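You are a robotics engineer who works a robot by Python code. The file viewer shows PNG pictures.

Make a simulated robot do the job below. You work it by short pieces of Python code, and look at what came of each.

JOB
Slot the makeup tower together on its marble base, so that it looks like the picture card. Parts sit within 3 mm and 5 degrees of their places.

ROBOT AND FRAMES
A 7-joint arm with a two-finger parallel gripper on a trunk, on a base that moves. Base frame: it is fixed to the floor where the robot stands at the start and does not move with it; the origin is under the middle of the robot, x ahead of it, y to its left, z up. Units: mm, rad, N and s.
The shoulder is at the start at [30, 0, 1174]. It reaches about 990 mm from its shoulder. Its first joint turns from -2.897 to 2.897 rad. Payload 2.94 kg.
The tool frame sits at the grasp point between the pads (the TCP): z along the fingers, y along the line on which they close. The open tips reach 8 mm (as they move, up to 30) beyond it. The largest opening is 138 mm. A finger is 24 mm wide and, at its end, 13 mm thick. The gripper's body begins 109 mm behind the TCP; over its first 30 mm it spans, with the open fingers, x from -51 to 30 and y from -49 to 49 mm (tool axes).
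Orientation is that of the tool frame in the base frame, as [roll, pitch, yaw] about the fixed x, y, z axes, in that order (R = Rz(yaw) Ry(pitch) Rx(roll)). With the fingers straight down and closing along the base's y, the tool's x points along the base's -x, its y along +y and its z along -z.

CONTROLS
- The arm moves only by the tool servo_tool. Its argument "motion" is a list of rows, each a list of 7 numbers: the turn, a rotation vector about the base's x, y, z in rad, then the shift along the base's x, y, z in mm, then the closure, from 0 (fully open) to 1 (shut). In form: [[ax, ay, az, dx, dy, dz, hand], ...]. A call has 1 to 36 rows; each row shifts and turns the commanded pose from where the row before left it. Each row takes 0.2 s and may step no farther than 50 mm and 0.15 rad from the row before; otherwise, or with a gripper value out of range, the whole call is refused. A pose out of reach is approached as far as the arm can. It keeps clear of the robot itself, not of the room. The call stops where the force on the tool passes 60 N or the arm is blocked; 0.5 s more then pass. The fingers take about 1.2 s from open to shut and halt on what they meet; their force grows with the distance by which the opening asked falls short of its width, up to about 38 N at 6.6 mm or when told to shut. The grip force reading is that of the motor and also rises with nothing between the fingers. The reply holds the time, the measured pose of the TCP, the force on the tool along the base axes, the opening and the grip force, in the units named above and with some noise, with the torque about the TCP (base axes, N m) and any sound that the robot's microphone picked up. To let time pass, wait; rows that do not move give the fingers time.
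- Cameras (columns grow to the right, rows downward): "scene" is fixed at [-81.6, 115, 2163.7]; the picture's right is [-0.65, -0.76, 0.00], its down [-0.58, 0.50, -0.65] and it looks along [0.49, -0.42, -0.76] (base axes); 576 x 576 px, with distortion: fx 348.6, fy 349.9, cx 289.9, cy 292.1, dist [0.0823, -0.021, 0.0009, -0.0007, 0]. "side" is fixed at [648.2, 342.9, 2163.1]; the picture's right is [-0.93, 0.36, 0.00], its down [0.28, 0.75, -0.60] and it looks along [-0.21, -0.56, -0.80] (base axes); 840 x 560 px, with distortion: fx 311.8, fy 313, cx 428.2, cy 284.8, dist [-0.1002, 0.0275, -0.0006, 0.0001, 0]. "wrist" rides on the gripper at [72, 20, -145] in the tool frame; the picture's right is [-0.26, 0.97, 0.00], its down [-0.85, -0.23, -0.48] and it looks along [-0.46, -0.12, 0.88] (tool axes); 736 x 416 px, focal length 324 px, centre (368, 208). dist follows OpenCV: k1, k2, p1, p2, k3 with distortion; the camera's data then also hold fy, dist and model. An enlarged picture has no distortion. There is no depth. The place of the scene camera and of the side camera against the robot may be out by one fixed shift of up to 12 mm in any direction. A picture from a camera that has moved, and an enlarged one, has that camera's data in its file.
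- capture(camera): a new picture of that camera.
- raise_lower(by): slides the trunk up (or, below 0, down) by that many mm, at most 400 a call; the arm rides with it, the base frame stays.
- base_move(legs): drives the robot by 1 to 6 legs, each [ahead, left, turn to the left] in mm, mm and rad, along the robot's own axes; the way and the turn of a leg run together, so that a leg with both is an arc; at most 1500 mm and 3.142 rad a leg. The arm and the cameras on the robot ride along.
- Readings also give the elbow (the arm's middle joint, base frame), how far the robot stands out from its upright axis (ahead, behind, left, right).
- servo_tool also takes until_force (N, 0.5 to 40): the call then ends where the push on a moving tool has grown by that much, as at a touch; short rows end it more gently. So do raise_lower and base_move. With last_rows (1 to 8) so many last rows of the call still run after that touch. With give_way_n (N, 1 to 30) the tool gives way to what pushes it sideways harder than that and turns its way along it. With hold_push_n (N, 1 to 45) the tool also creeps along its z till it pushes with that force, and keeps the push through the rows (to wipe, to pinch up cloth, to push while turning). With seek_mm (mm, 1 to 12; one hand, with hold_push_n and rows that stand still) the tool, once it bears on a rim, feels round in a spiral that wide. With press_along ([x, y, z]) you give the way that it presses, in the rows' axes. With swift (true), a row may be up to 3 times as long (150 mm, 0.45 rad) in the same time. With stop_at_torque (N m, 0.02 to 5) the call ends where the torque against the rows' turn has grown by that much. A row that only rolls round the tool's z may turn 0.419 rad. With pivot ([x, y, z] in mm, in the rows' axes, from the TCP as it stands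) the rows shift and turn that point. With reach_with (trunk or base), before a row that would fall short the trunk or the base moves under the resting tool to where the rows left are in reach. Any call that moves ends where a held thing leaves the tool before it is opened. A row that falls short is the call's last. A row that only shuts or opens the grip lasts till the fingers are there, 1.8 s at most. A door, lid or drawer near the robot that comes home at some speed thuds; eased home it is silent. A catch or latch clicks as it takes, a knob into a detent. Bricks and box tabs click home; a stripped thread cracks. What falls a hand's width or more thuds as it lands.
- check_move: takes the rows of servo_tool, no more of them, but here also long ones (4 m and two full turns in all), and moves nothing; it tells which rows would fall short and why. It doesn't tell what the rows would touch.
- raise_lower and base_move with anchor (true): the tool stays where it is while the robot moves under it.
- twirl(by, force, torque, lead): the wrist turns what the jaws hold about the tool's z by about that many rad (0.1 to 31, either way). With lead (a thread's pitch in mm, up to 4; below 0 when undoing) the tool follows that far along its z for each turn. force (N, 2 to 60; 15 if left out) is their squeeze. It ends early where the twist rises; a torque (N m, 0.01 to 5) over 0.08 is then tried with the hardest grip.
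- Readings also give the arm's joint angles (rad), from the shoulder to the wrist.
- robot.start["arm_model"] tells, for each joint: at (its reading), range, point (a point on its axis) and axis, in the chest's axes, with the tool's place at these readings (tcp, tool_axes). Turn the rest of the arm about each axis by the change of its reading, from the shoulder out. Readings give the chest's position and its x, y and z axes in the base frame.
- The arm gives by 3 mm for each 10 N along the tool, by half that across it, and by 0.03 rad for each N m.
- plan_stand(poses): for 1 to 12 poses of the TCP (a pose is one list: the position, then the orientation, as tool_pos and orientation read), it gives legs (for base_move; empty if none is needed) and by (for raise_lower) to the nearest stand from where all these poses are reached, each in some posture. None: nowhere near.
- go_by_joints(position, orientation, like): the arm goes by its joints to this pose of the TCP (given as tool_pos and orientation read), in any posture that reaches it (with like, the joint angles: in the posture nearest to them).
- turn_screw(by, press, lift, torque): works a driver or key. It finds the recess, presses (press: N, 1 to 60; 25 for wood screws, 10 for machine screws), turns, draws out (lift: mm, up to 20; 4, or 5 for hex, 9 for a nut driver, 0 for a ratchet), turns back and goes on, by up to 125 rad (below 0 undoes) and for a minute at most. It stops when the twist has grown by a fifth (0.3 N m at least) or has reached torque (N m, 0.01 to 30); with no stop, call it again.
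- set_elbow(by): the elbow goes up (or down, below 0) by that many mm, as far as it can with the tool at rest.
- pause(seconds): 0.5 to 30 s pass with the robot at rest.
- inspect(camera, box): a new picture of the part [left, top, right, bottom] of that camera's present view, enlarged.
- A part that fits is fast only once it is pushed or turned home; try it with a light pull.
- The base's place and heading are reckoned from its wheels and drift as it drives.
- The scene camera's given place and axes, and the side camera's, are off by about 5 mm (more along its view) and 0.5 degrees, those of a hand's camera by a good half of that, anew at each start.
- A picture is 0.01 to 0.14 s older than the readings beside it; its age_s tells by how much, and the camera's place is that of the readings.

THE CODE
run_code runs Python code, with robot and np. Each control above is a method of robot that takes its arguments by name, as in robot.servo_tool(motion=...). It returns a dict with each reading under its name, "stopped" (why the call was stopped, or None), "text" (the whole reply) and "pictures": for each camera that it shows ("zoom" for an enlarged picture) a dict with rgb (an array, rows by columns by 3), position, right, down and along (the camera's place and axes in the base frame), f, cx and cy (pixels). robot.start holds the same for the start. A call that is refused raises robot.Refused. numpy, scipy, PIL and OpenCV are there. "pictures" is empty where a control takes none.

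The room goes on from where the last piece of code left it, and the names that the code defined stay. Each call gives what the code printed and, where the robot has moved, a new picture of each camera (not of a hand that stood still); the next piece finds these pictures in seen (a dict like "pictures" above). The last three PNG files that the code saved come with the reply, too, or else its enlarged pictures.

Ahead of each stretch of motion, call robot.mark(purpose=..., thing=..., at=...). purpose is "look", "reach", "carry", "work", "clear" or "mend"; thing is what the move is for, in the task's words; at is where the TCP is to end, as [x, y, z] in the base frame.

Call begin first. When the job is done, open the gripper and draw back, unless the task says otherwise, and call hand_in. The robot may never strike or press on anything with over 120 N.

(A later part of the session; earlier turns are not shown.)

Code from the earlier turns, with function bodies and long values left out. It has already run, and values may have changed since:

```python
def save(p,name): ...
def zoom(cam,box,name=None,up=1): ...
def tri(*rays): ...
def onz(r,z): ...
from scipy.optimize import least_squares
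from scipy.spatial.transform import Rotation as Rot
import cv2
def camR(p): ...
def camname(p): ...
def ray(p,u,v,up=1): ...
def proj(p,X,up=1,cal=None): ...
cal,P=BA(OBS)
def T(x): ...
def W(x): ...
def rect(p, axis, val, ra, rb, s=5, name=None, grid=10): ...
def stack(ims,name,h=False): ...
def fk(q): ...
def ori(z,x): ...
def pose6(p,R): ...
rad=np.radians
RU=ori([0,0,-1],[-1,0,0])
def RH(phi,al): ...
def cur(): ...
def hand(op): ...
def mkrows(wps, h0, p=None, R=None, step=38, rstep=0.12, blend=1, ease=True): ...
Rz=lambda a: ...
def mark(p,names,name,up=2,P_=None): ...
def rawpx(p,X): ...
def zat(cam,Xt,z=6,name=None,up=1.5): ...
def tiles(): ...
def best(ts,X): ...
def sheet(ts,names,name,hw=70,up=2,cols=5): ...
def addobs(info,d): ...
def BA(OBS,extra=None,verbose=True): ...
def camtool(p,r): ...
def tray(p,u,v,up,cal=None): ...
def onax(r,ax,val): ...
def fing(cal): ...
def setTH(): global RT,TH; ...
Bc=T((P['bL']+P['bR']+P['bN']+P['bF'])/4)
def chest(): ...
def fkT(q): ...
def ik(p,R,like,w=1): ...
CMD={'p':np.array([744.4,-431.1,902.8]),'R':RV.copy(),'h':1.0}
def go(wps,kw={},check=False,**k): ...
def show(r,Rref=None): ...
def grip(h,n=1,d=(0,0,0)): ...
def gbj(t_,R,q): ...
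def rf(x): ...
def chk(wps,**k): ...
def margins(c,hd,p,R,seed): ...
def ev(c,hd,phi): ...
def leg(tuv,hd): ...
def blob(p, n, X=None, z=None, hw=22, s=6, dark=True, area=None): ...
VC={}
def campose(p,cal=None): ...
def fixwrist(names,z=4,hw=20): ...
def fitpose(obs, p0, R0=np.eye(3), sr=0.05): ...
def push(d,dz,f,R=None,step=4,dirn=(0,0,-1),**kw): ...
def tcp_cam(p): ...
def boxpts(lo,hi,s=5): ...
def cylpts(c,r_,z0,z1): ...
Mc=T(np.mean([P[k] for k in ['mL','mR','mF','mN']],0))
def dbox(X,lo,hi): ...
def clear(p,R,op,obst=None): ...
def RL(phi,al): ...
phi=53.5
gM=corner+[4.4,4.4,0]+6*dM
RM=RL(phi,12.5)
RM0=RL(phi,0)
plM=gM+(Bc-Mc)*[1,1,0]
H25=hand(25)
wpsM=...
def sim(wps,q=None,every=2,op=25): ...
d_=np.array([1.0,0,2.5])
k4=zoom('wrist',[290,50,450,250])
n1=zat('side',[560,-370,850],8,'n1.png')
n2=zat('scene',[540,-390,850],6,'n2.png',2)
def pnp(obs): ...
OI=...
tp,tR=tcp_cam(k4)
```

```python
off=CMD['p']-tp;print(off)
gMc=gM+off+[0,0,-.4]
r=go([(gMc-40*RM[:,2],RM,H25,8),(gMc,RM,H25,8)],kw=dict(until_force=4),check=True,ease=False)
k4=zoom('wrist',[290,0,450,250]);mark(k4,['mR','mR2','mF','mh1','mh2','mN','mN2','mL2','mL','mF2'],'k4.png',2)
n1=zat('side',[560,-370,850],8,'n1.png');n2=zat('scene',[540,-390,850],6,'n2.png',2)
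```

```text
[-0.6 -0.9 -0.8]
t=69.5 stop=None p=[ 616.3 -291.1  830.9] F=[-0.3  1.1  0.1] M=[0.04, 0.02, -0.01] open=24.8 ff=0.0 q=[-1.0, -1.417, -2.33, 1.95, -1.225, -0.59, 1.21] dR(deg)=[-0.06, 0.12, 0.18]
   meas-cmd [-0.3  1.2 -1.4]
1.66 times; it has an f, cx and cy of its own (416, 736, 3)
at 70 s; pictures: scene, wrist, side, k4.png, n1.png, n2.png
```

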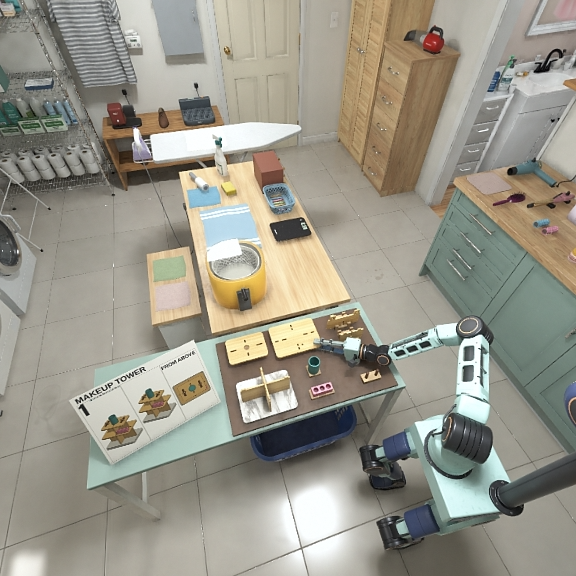

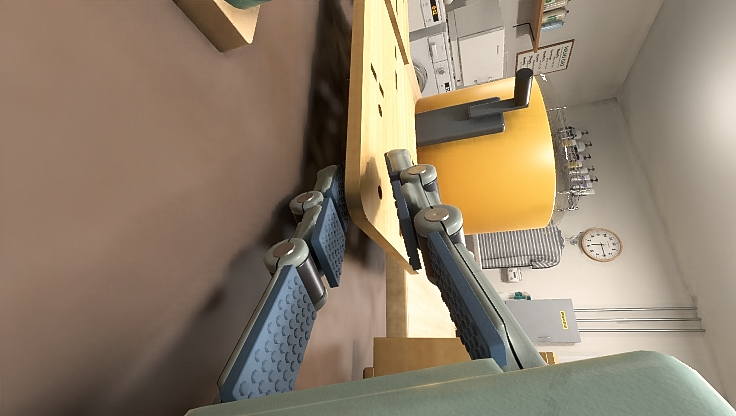

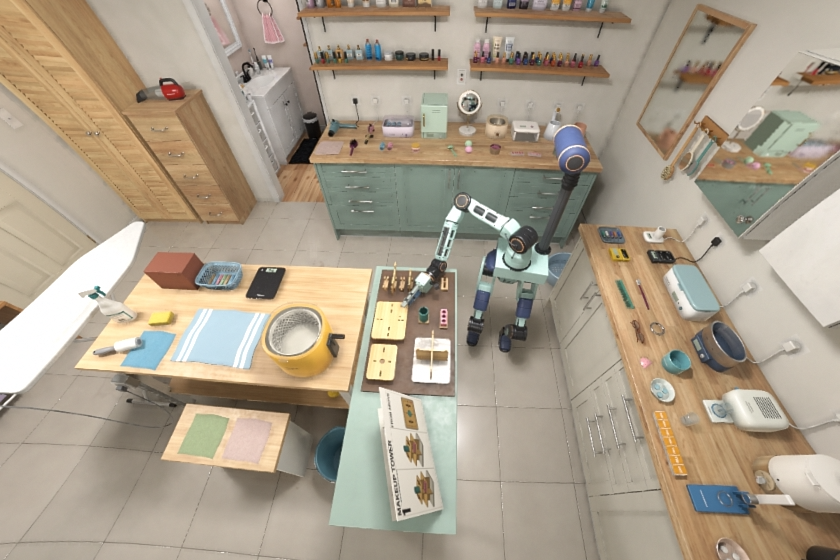

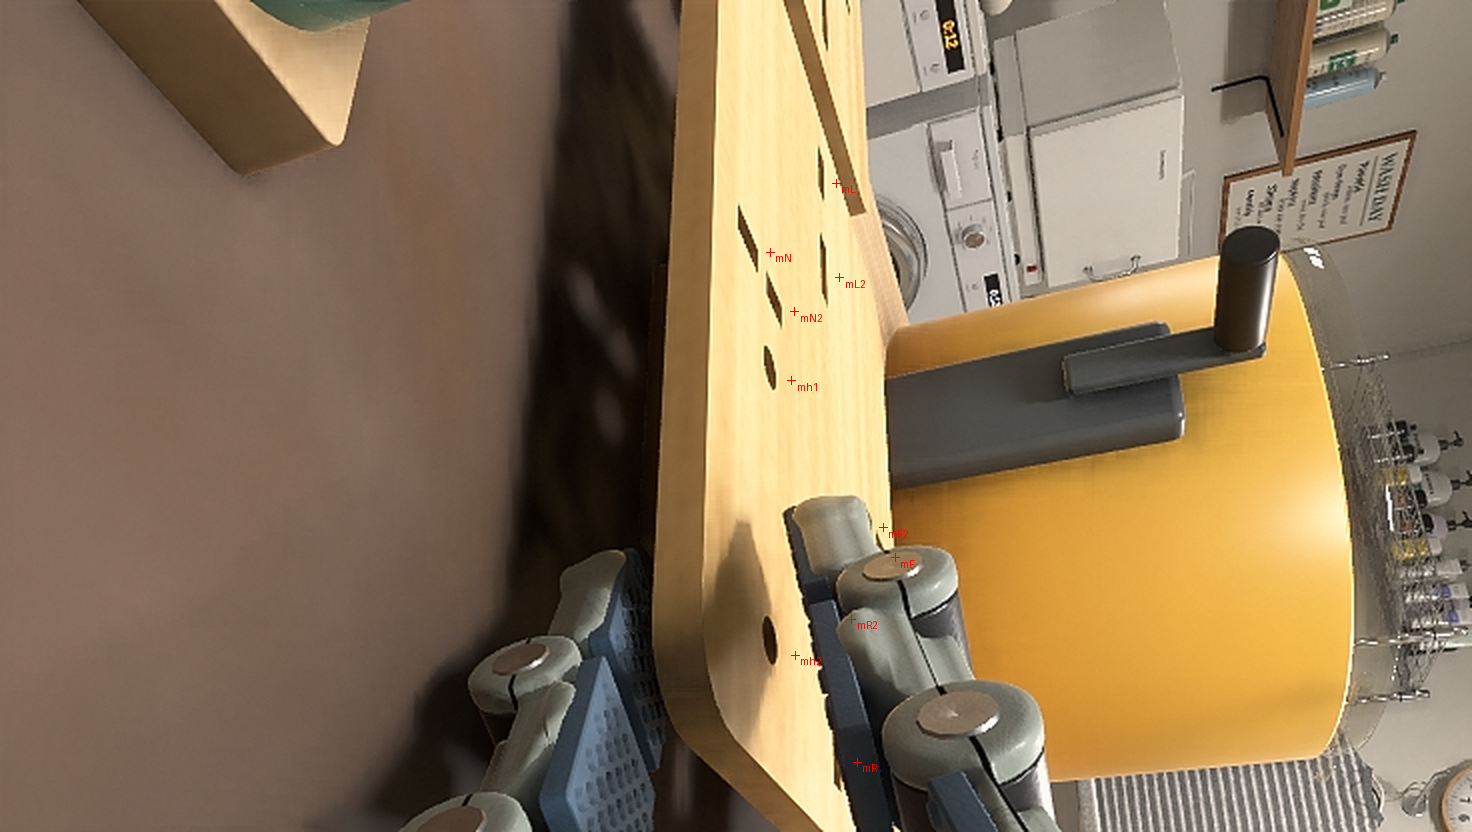

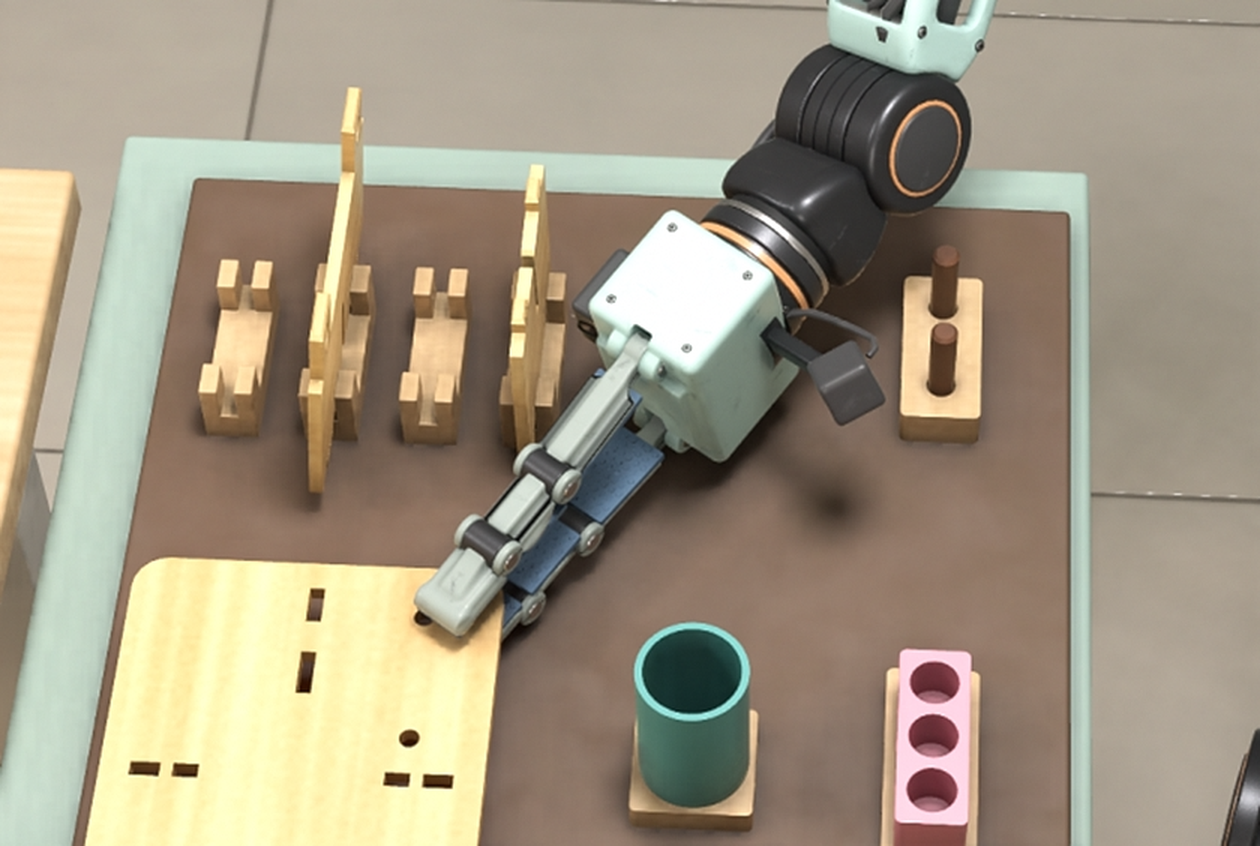

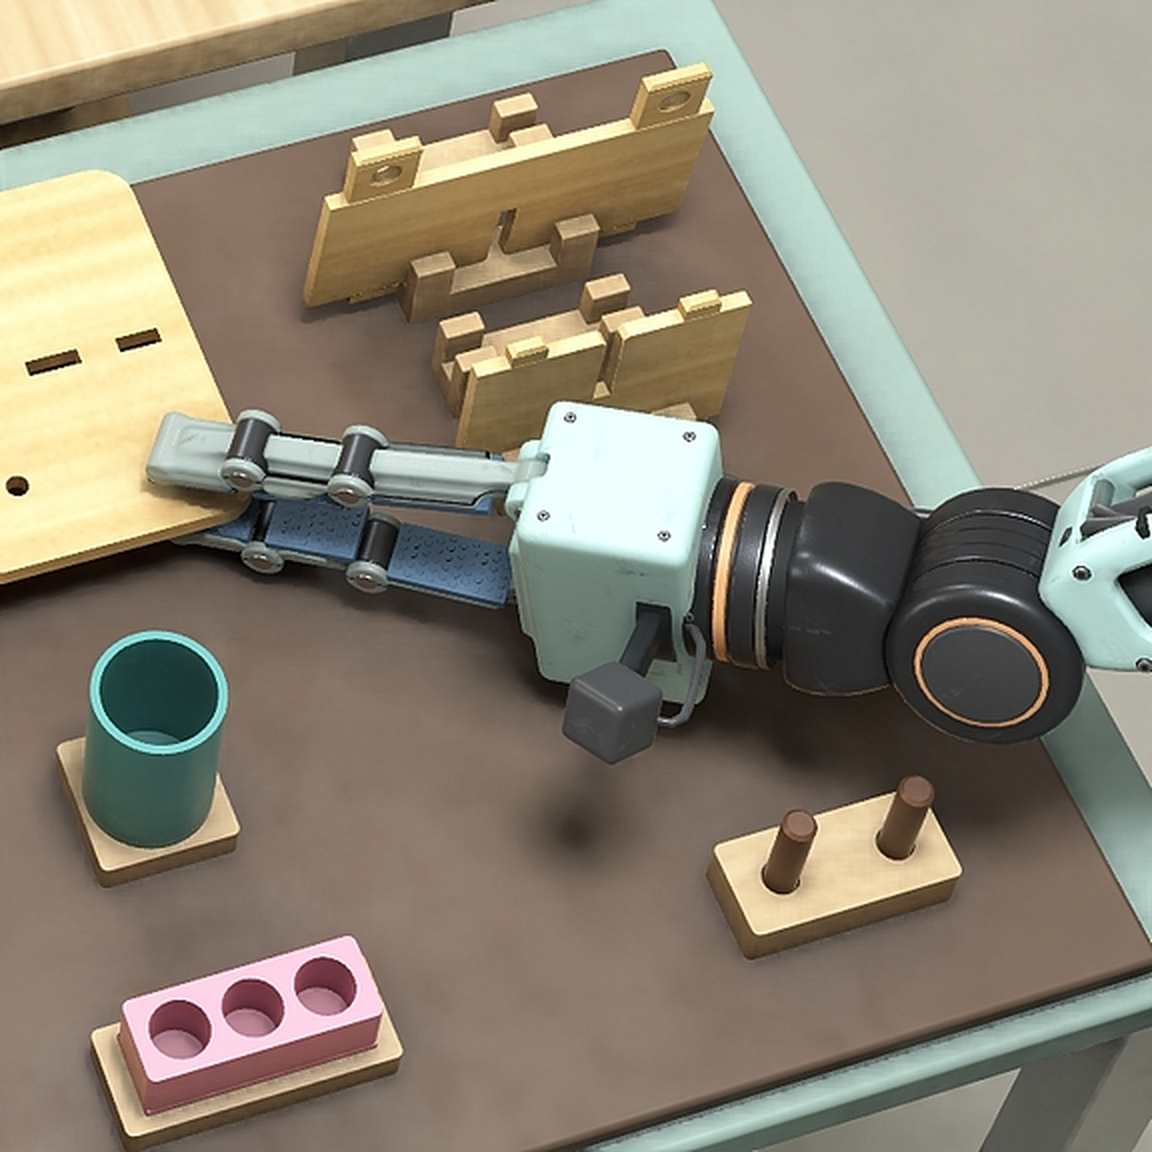

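```python
p=CMD['p'].copy()
rows=mkrows([(p+[0,0,4],RL(phi,12),H25)],H25,p=p,R=RM,ease=False);rows[0][6]=1.0
rows+=[[0,0,0,0,0,0,1]]*2
rows+=mkrows([(p+[0,0,32],RL(phi,6.5),1,6)],1,p=p+[0,0,4],R=RL(phi,12))
robot.mark(purpose='carry',thing='middle shelf',at=list(W(plM)))
r=show(robot.servo_tool(motion=rows),RL(phi,6.5));CMD.update(p=p+[0,0,32],R=RL(phi,6.5),h=1.0)
k4=zoom('wrist',[290,0,450,250],'k4.png',2)
n1=zat('side',[660,-250,850],8,'n1.png');n2=zat('scene',[660,-250,850],6,'n2.png',2)
```

```text
t=71.8 stop=None p=[ 616.8 -290.7  864.4] F=[-0.  -0.7 -3.1] M=[-0.18, 0.15, 0.06] open=7.9 ff=37.8 q=[-0.986, -1.403, -2.327, 1.972, -1.271, -0.684, 1.241] dR(deg)=[-0.44, -0.03, 0.0]
1.66 times; it has an f, cx and cy of its own (416, 736, 3)
at 72 s; pictures: scene, wrist, side, k4.png, n1.png, n2.png
```

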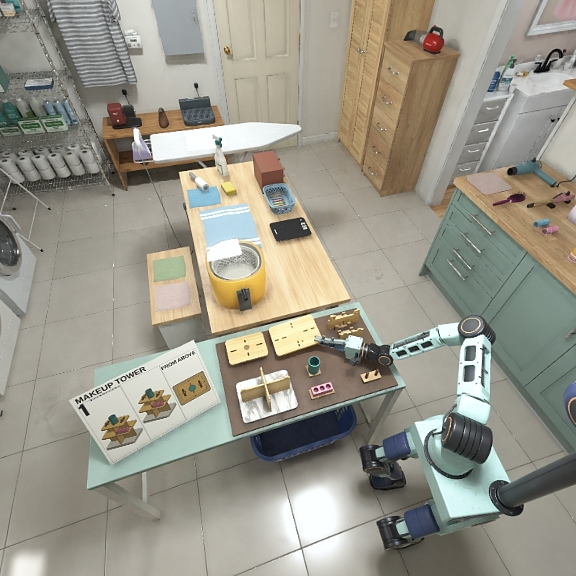

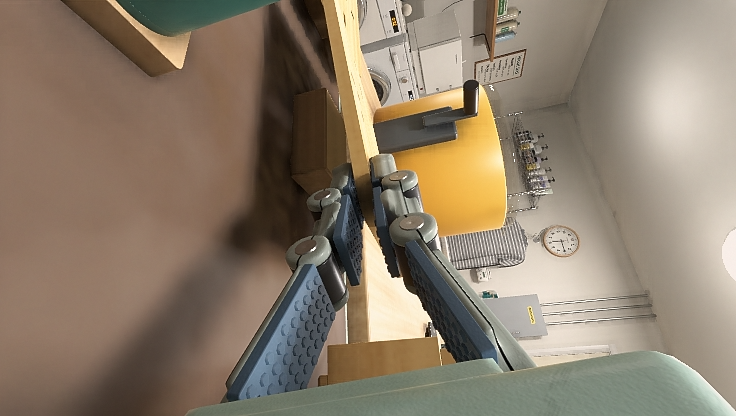

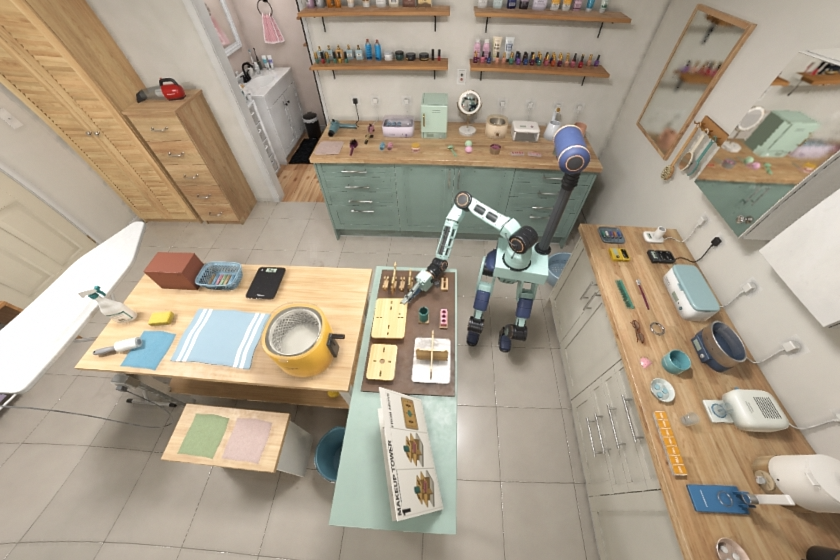

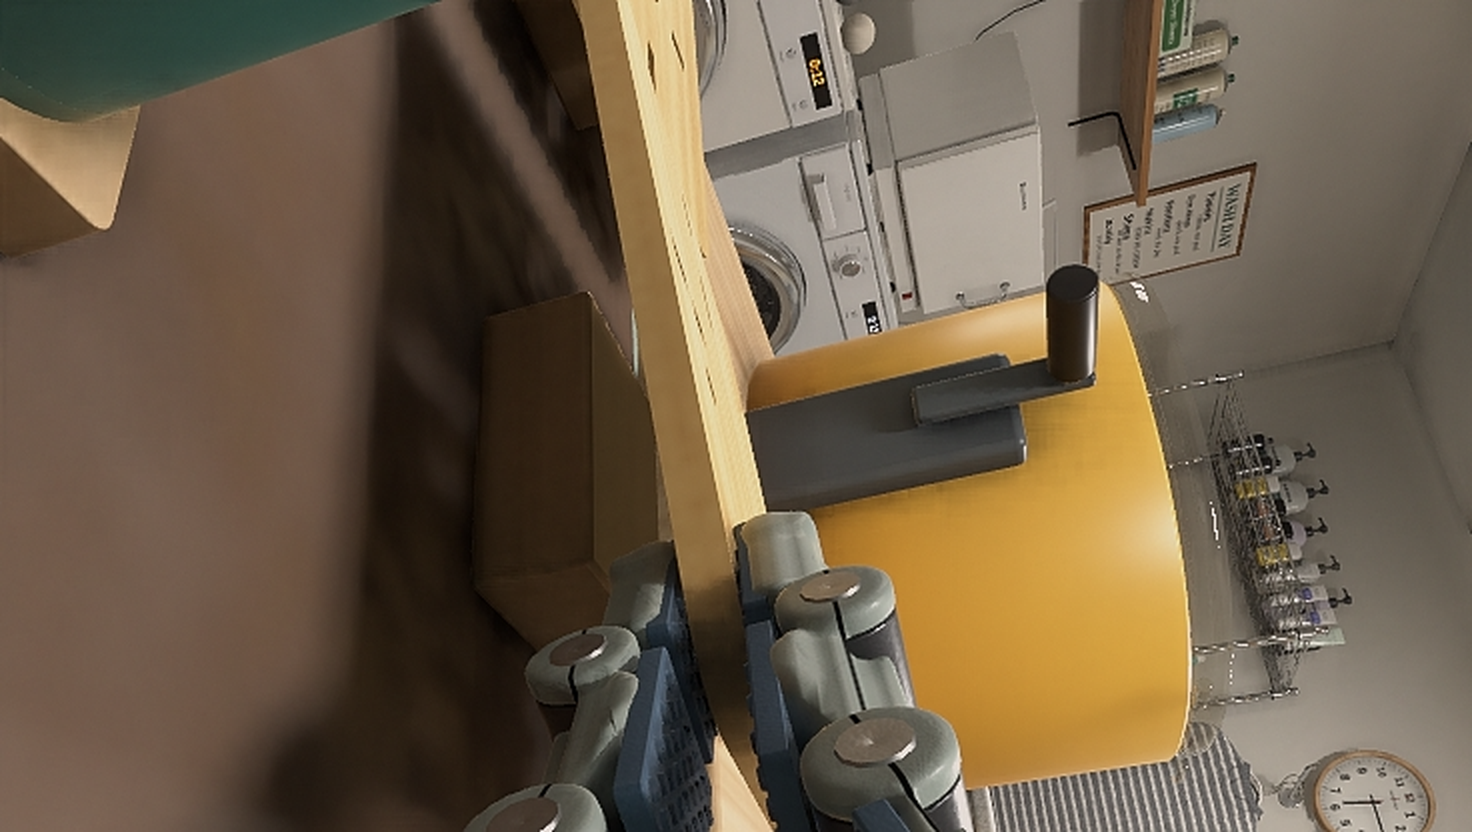

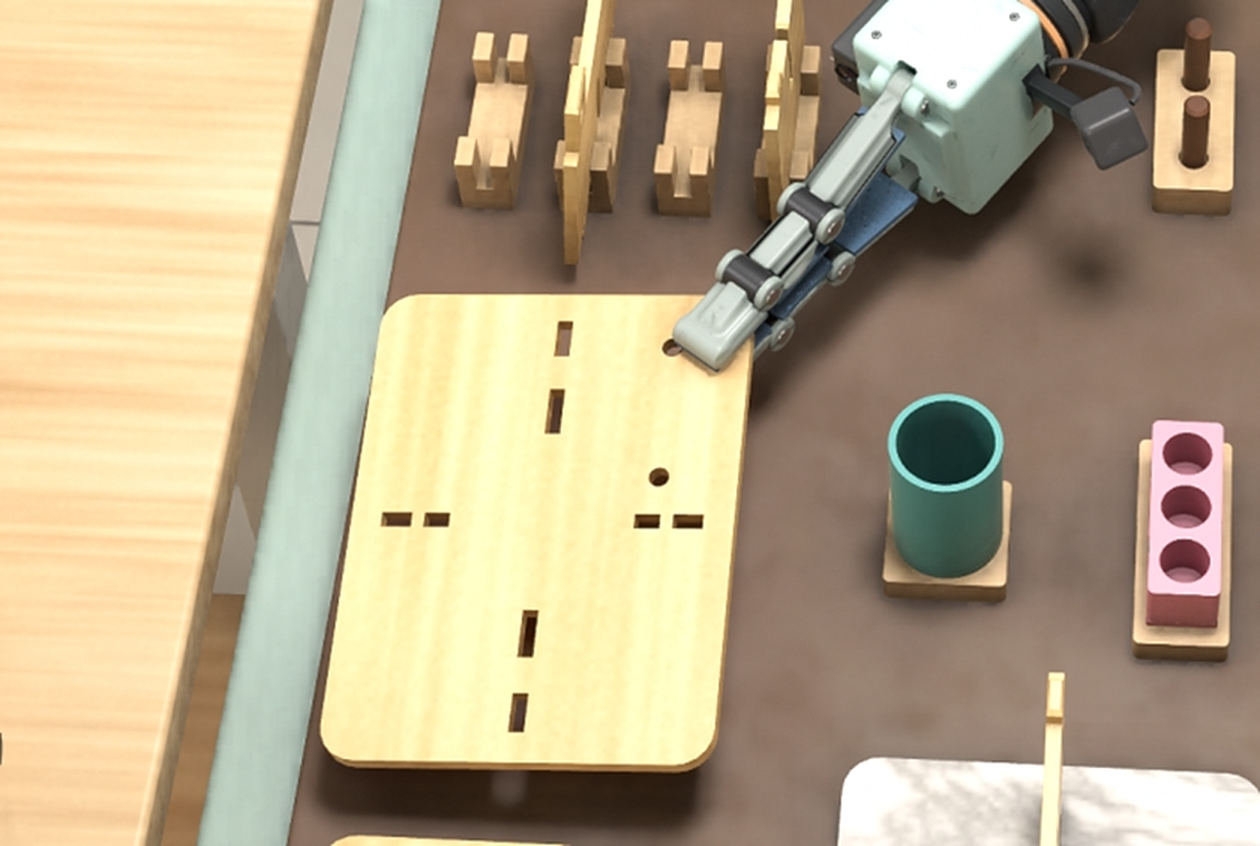

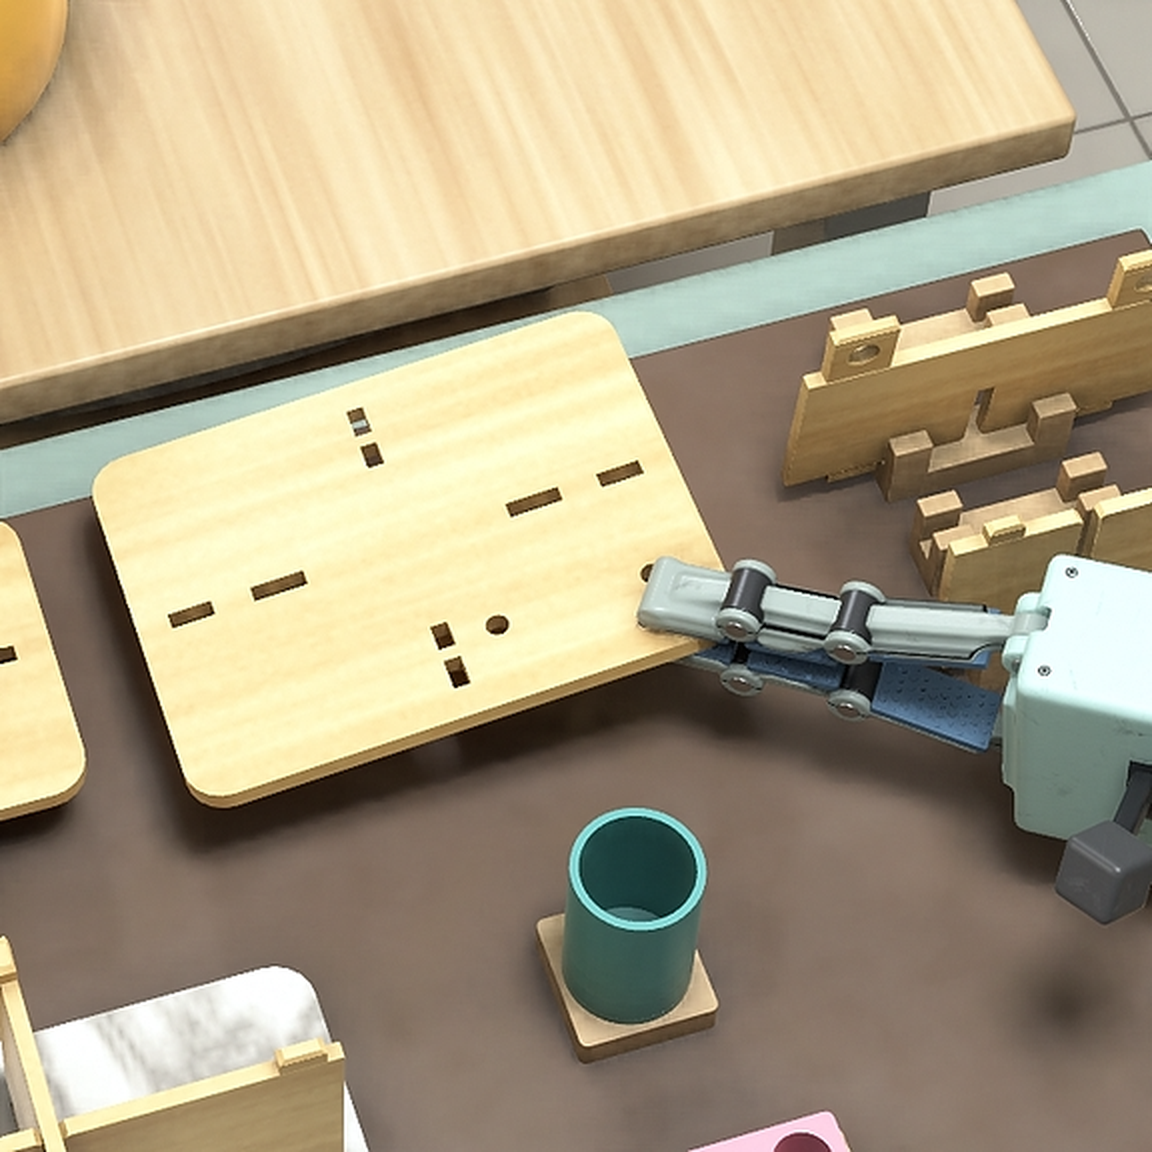

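```python
ML={k:T(P[k])-Mc for k in P if k[0]=='m'}
for k in ML:ML[k][2]=0
om=[(ML['mR'],n1,564,339,1.5),(ML['mR2'],n1,555,411.5,1.5),(ML['mL2'],n1,528,633.5,1.5),(ML['mL'],n1,518,712.5,1.5),(ML['mF'],n1,396.5,519.5,1.5),(ML['mN'],n1,688,521.5,1.5),
(ML['mR'],n2,620,473,2),(ML['mR2'],n2,534.5,502,2),(ML['mL2'],n2,278.5,585.5,2),(ML['mL'],n2,191.5,614.5,2),(ML['mF'],n2,358.5,421.5,2),(ML['mN'],n2,456.5,671.5,2)]
pm,Rm=fitpose(om,Mc+[0,0,20],sr=.5)
# tool pose in the map, from the body screws and knuckles
TF={'ku1':[14,17.7,-10],'ku2':[14,18.5,-50.5],'kl1':[14,-17.7,-10],'kl2':[14,-18.5,-50.5],'s1':[-21,46.6,-124.7],'s2':[-21,46.6,-166.7],'s3':[21,46.6,-166.7],'s4':[21,46.6,-124.7]}
ot=[(TF['ku1'],n1,772,295,1.5),(TF['ku2'],n1,832,229,1.5),(TF['kl1'],n1,785,335,1.5),(TF['kl2'],n1,845,270,1.5),(TF['s1'],n1,877,35,1.5),(TF['s3'],n1,1014,16,1.5),(TF['s4'],n1,952,84,1.5),
(TF['ku1'],n2,737,630,2),(TF['ku2'],n2,845,651,2),(TF['kl1'],n2,740,686,2),(TF['kl2'],n2,847,709,2),(TF['s1'],n2,1072,572,2),(TF['s4'],n2,1044,670,2)]
tp,tR=fitpose(ot,cur()[0],CMD['R'])
relp=tR.T@(pm-tp);relR=tR.T@Rm;print('in hand',relp,np.degrees(Rot.from_matrix(RM0@relR).as_rotvec()).round(2).tolist())
Rpl=relR.T;ztop=Bc[2]+99.5+8
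plm=np.array([475,-6.1,ztop])-Rpl@relp;print(plm,CMD['p']-tp)
sag=CMD['R']@tR.T;Rplc=sag@Rpl
p=CMD['p']
wps=[(p+[0,0,45],Rplc,1,15),(p+[-5,5,95],Rplc,1,25),(plm+[0,0,45],Rplc,1,25),(plm+[0,0,18],Rplc,1,12)]
r=go(wps,check=True)
n1=zat('side',[470,-20,900],10,'n1.png');n2=zat('scene',[470,-20,900],7,'n2.png',2)
k4=zoom('wrist',[200,0,480,200],'k4.png',2)
```

```text
pos [689.65, -196.2, 853.55] rot deg [-6.43, 4.82, -0.2] res [0.5, 0.6, 0.3, 0.3, 0.3, 0.2, 0.8, 0.8, 0.3, 0.7, 0.9, 0.5]
pos [617.9, -293.45, 864.31] rot deg [-1.5, 1.09, -0.81] res [5.3, 2.0, 4.6, 1.7, 3.3, 2.1, 1.5, 3.4, 2.0, 2.2, 2.8, 1.9, 0.6]
in hand [  1.9   6.9 121.1] [0.25, -0.2, 0.61]
[ 403.4 -103.8  913.8] [-1.3  1.2  0. ]
t=76.0 stop=None p=[ 404.7 -102.3  931.3] F=[-0.7  0.7 -0.8] M=[-0.17, 0.13, -0.01] open=7.9 ff=38.4 q=[-1.587, -1.386, -2.347, 2.416, -0.621, -1.466, 0.644] dR(deg)=[-0.04, 0.05, 0.04]
   meas-cmd [ 1.3  1.5 -0.5]
2.08 times; it has an f, cx and cy of its own (416, 736, 3)
at 76 s; pictures: scene, wrist, side, n1.png, n2.png, k4.png
```

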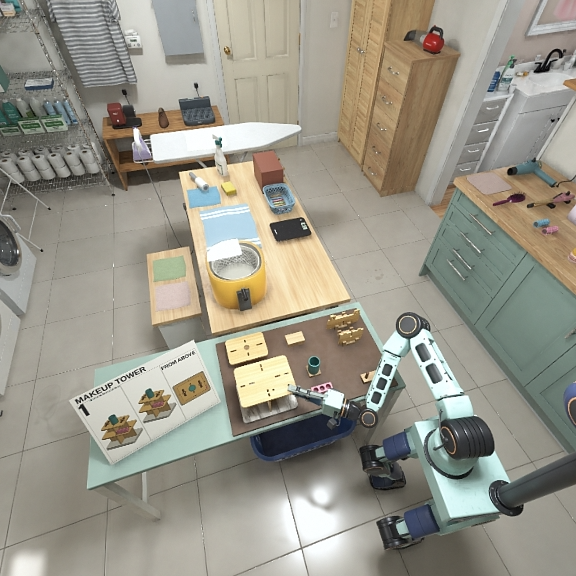

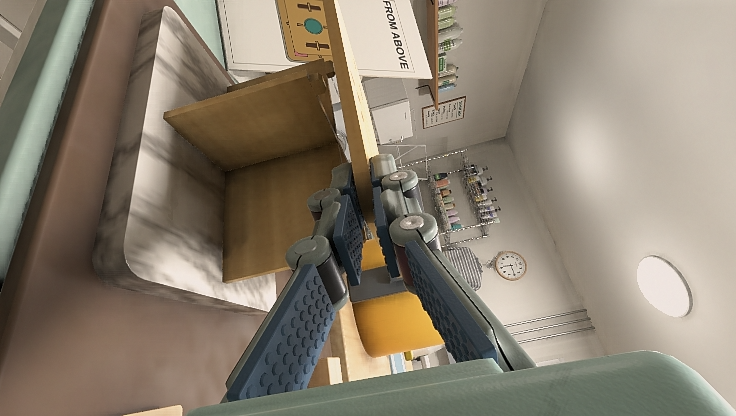

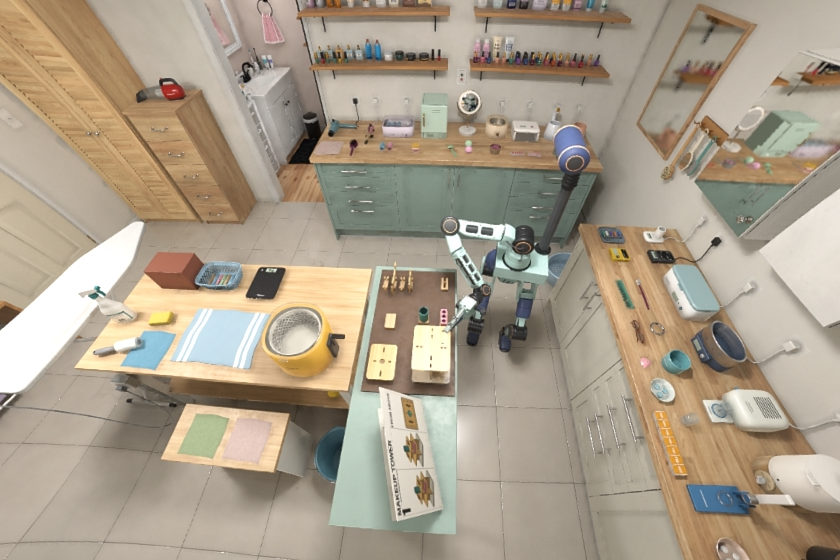

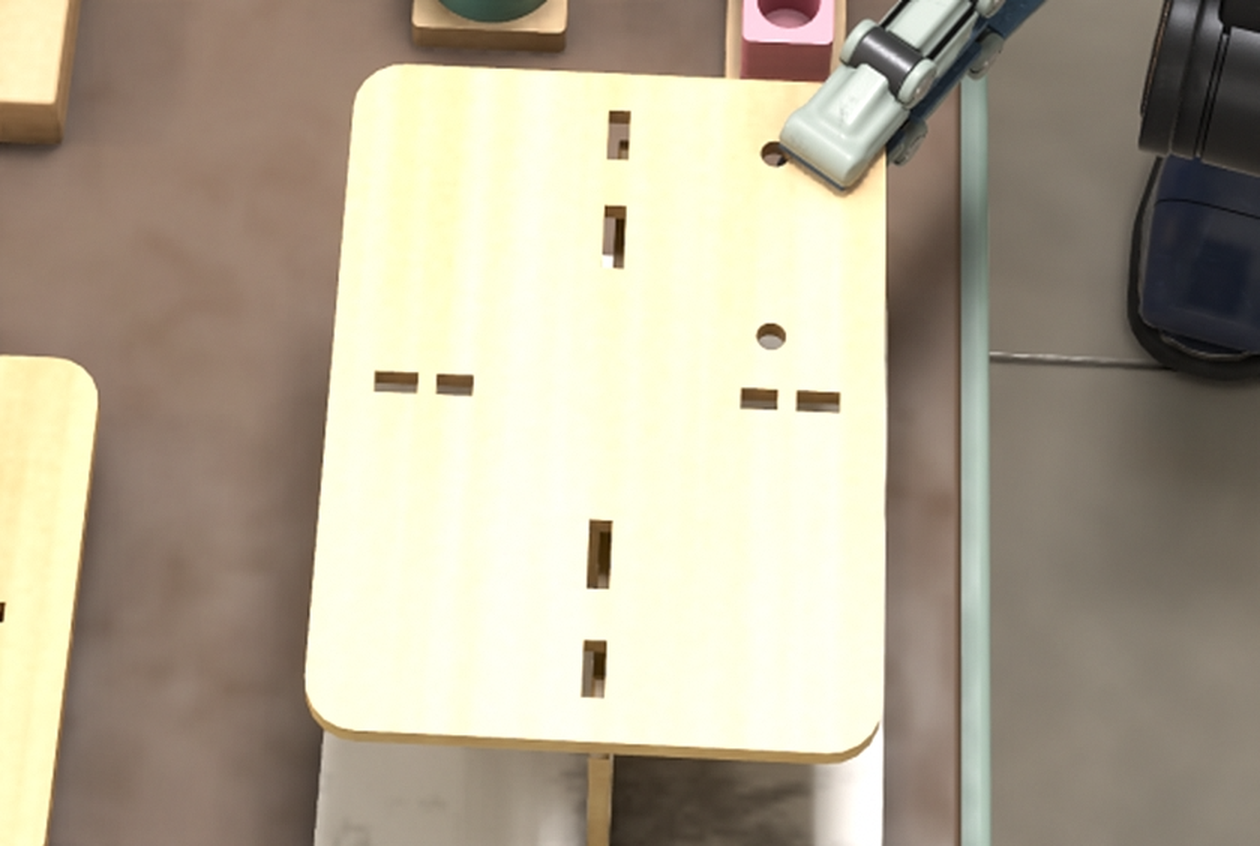

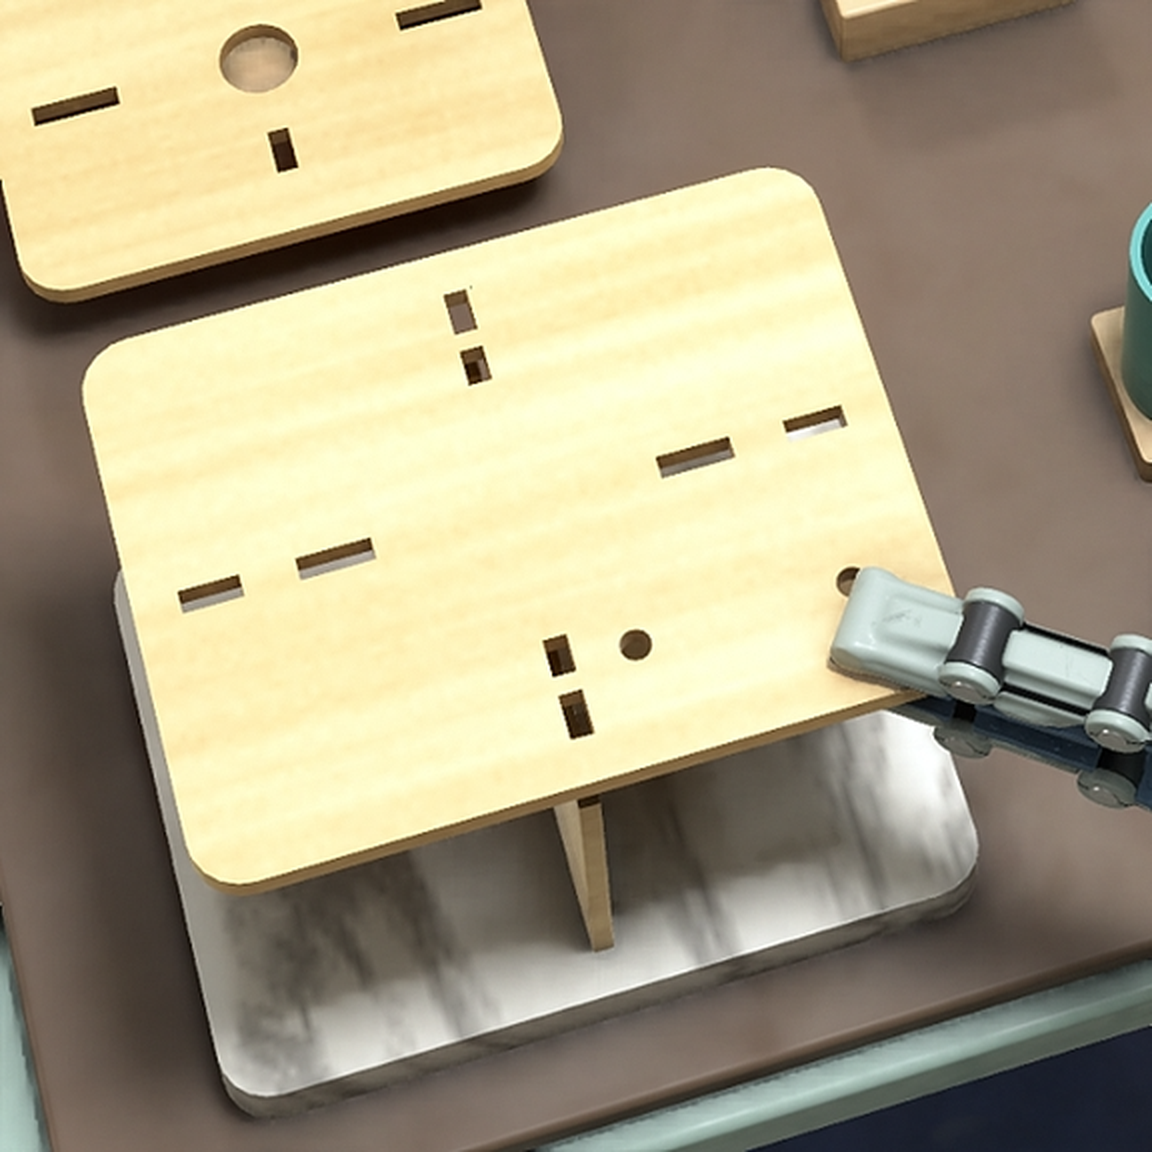

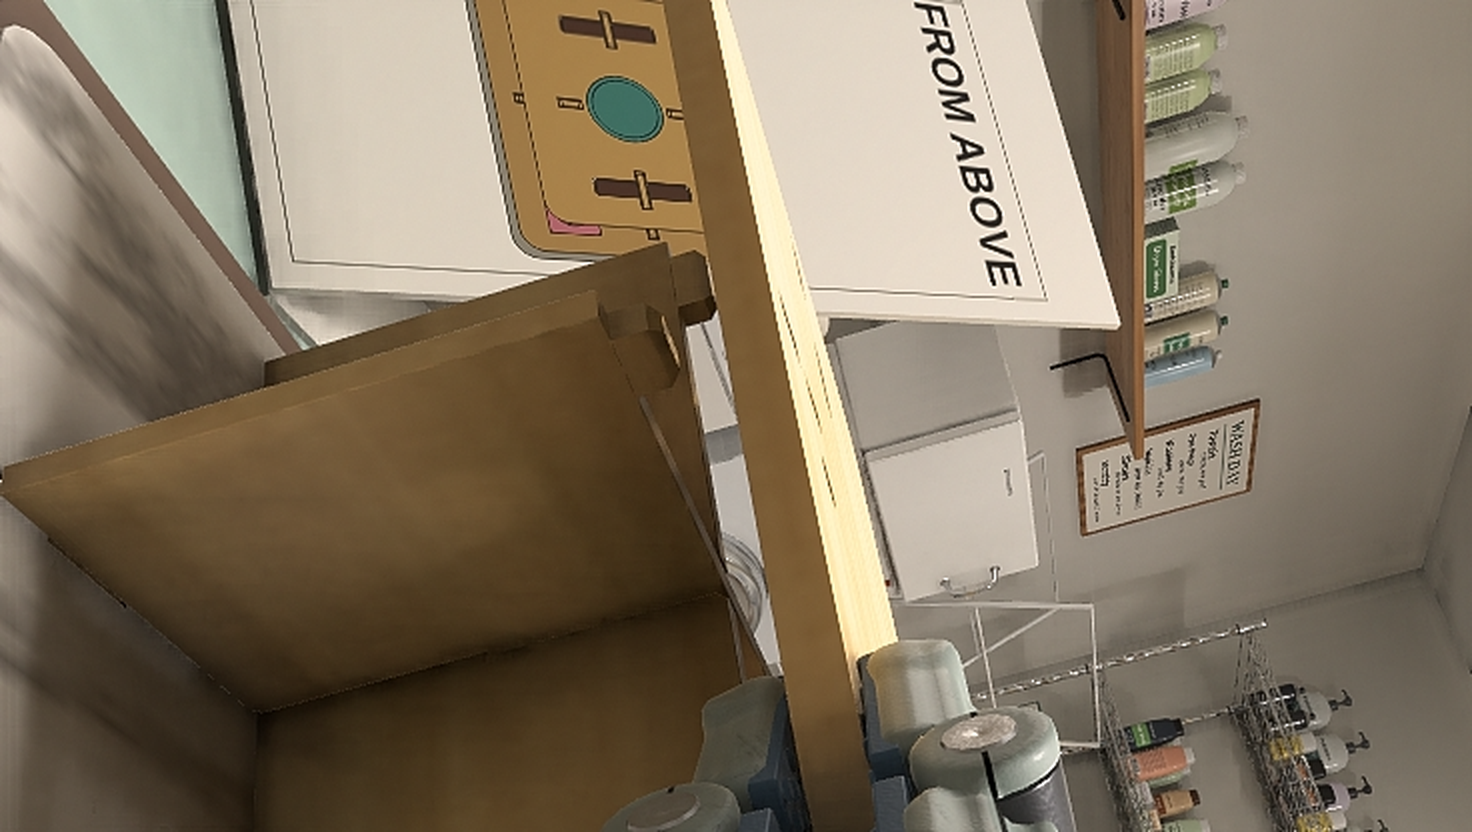

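```python
def refine(p,X,R,hw=(14,18),s=6):
    # centre of the opening near X in the plane with axes R; returns its pixel
    a=np.arange(-hw[0],hw[0],1/s);b=np.arange(-hw[1],hw[1],1/s);A,B=np.meshgrid(a,b,indexing='ij')
    Q=X+A[...,None]*R[:,0]+B[...,None]*R[:,1];uv=proj(p,W(Q)).astype(np.float32)
    I=cv2.remap(np.asarray(p['rgb']).astype(np.uint8),uv[...,0],uv[...,1],cv2.INTER_LINEAR).astype(float)
    D=np.linalg.norm(I-np.median(I.reshape(-1,3),0),axis=2);m=(D>np.maximum(35,.5*cv2.dilate(D,np.ones((11,11))))).astype(np.uint8)
    m=cv2.morphologyEx(m,cv2.MORPH_CLOSE,np.ones((9,9),np.uint8))
    k,lab,st,ce=cv2.connectedComponentsWithStats(m);bst=None
    for i in range(1,k):
        x,y,w,h,ar=st[i]
        if x==0 or y==0 or x+w>=m.shape[1] or y+h>=m.shape[0] or ar<30*s*s:continue
        hull=cv2.convexHull(np.argwhere(lab==i)[:,::-1].astype(np.int32));M=cv2.moments(hull)
        c=X+(M['m01']/M['m00']/s-hw[0])*R[:,0]+(M['m10']/M['m00']/s-hw[1])*R[:,1];d=np.linalg.norm(c-X)
        if bst is None or d<bst[1]:bst=(c,d,h/s,w/s)
    return None if bst is None or bst[1]>7 else tuple(proj(p,W(bst[0])))
def fitshelf(LOC,names,pics,p0,R0=np.eye(3)):
    for it in range(2):
        obs=[]
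        for p in pics:
            for n in names:
                uv=refine(p,p0+R0@LOC[n],R0,hw=(15,21))
                if uv:obs.append((LOC[n],p,uv[0],uv[1],1))
        p0,R0=fitpose(obs,p0,sr=.5)
    return p0,R0
om=[(ML['mR'],n1,619,135,1.5),(ML['mR2'],n1,614,237,1.5),(ML['mL2'],n1,599.5,554,1.5),(ML['mL'],n1,594,668.5,1.5),(ML['mF'],n1,396,382,1.5),(ML['mN'],n1,818,401.5,1.5),
(ML['mR'],n2,814.5,423.5,2),(ML['mR2'],n2,695,457,2),(ML['mL2'],n2,335.5,558.5,2),(ML['mL'],n2,210.5,594,2),(ML['mF'],n2,460.5,312,2),(ML['mN'],n2,576,714,2)]
pm,Rm=fitpose(om,[475,-6,938],sr=.5)
MN=['mR','mR2','mL2','mL','mF','mF2','mN','mN2','mh1']
pm,Rm=fitshelf(ML,MN,[n1,n2],pm,Rm)
```

```text
pos [477.45, -7.36, 939.97] rot deg [0.46, -0.21, 0.11] res [1.2, 1.3, 0.8, 0.8, 1.0, 0.7, 0.7, 1.0, 1.0, 0.3, 0.9, 1.2]
pos [477.57, -7.42, 940.16] rot deg [0.3, -0.47, 0.09] res [1.2, 0.9, 0.9, 0.9, 1.6, 1.2, 0.4, 0.6, 0.9, 1.4, 0.2, 0.4, 0.4, 2.1, 0.3, 0.9, 0.9, 0.7]
pos [477.57, -7.4, 940.09] rot deg [0.33, -0.35, 0.1] res [1.1, 1.0, 0.7, 0.7, 1.3, 1.0, 0.5, 0.7, 0.9, 1.6, 0.4, 0.6, 0.5, 0.6, 0.5, 0.9, 0.8, 0.7]
at 76 s; pictures: none, as the robot has not moved
```

```python
Rn=Rot.from_rotvec(rad([-.3,.25,-.15])).as_matrix()@CMD['R']
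r=go([(CMD['p']+[-2.95,1.4,-7.5],Rn,1,3)],kw=dict(until_force=4),ease=False)
n1=zat('side',[470,-20,900],10,'n1.png');n2=zat('scene',[470,-20,900],7)
pm,Rm=fitshelf(ML,MN,[n1,n2],np.array([474.9,-6.2,931.5]))
k4=zoom('wrist',[260,20,420,160],'k4.png',2)
```

```text
t=77.1 stop=None p=[ 401.9 -101.2  924.4] F=[ 0.9 -0.  -1.9] M=[-0.16, 0.12, 0.01] open=7.9 ff=37.7 q=[-1.649, -1.358, -2.389, 2.412, -0.595, -1.524, 0.689] dR(deg)=[-0.05, -0.04, -0.21]
   meas-cmd [1.5 1.2 0.1]
pos [475.08, -7.14, 930.53] rot deg [0.13, -0.05, -0.3] res [0.4, 0.2, 0.0, 0.4, 0.2, 0.1, 0.2, 0.5, 0.1, 0.6, 0.1, 0.1, 0.4, 0.2, 0.2, 0.3, 0.2, 0.2]
pos [475.06, -7.15, 930.52] rot deg [0.08, -0.04, -0.32] res [0.5, 0.2, 0.2, 0.4, 0.2, 0.2, 0.2, 0.6, 0.2, 0.7, 0.1, 0.2, 0.3, 0.3, 0.1, 0.2, 0.2, 0.2]
2.97 times; it has an f, cx and cy of its own (416, 736, 3)
at 77 s; pictures: scene, wrist, side, n1.png, k4.png
```

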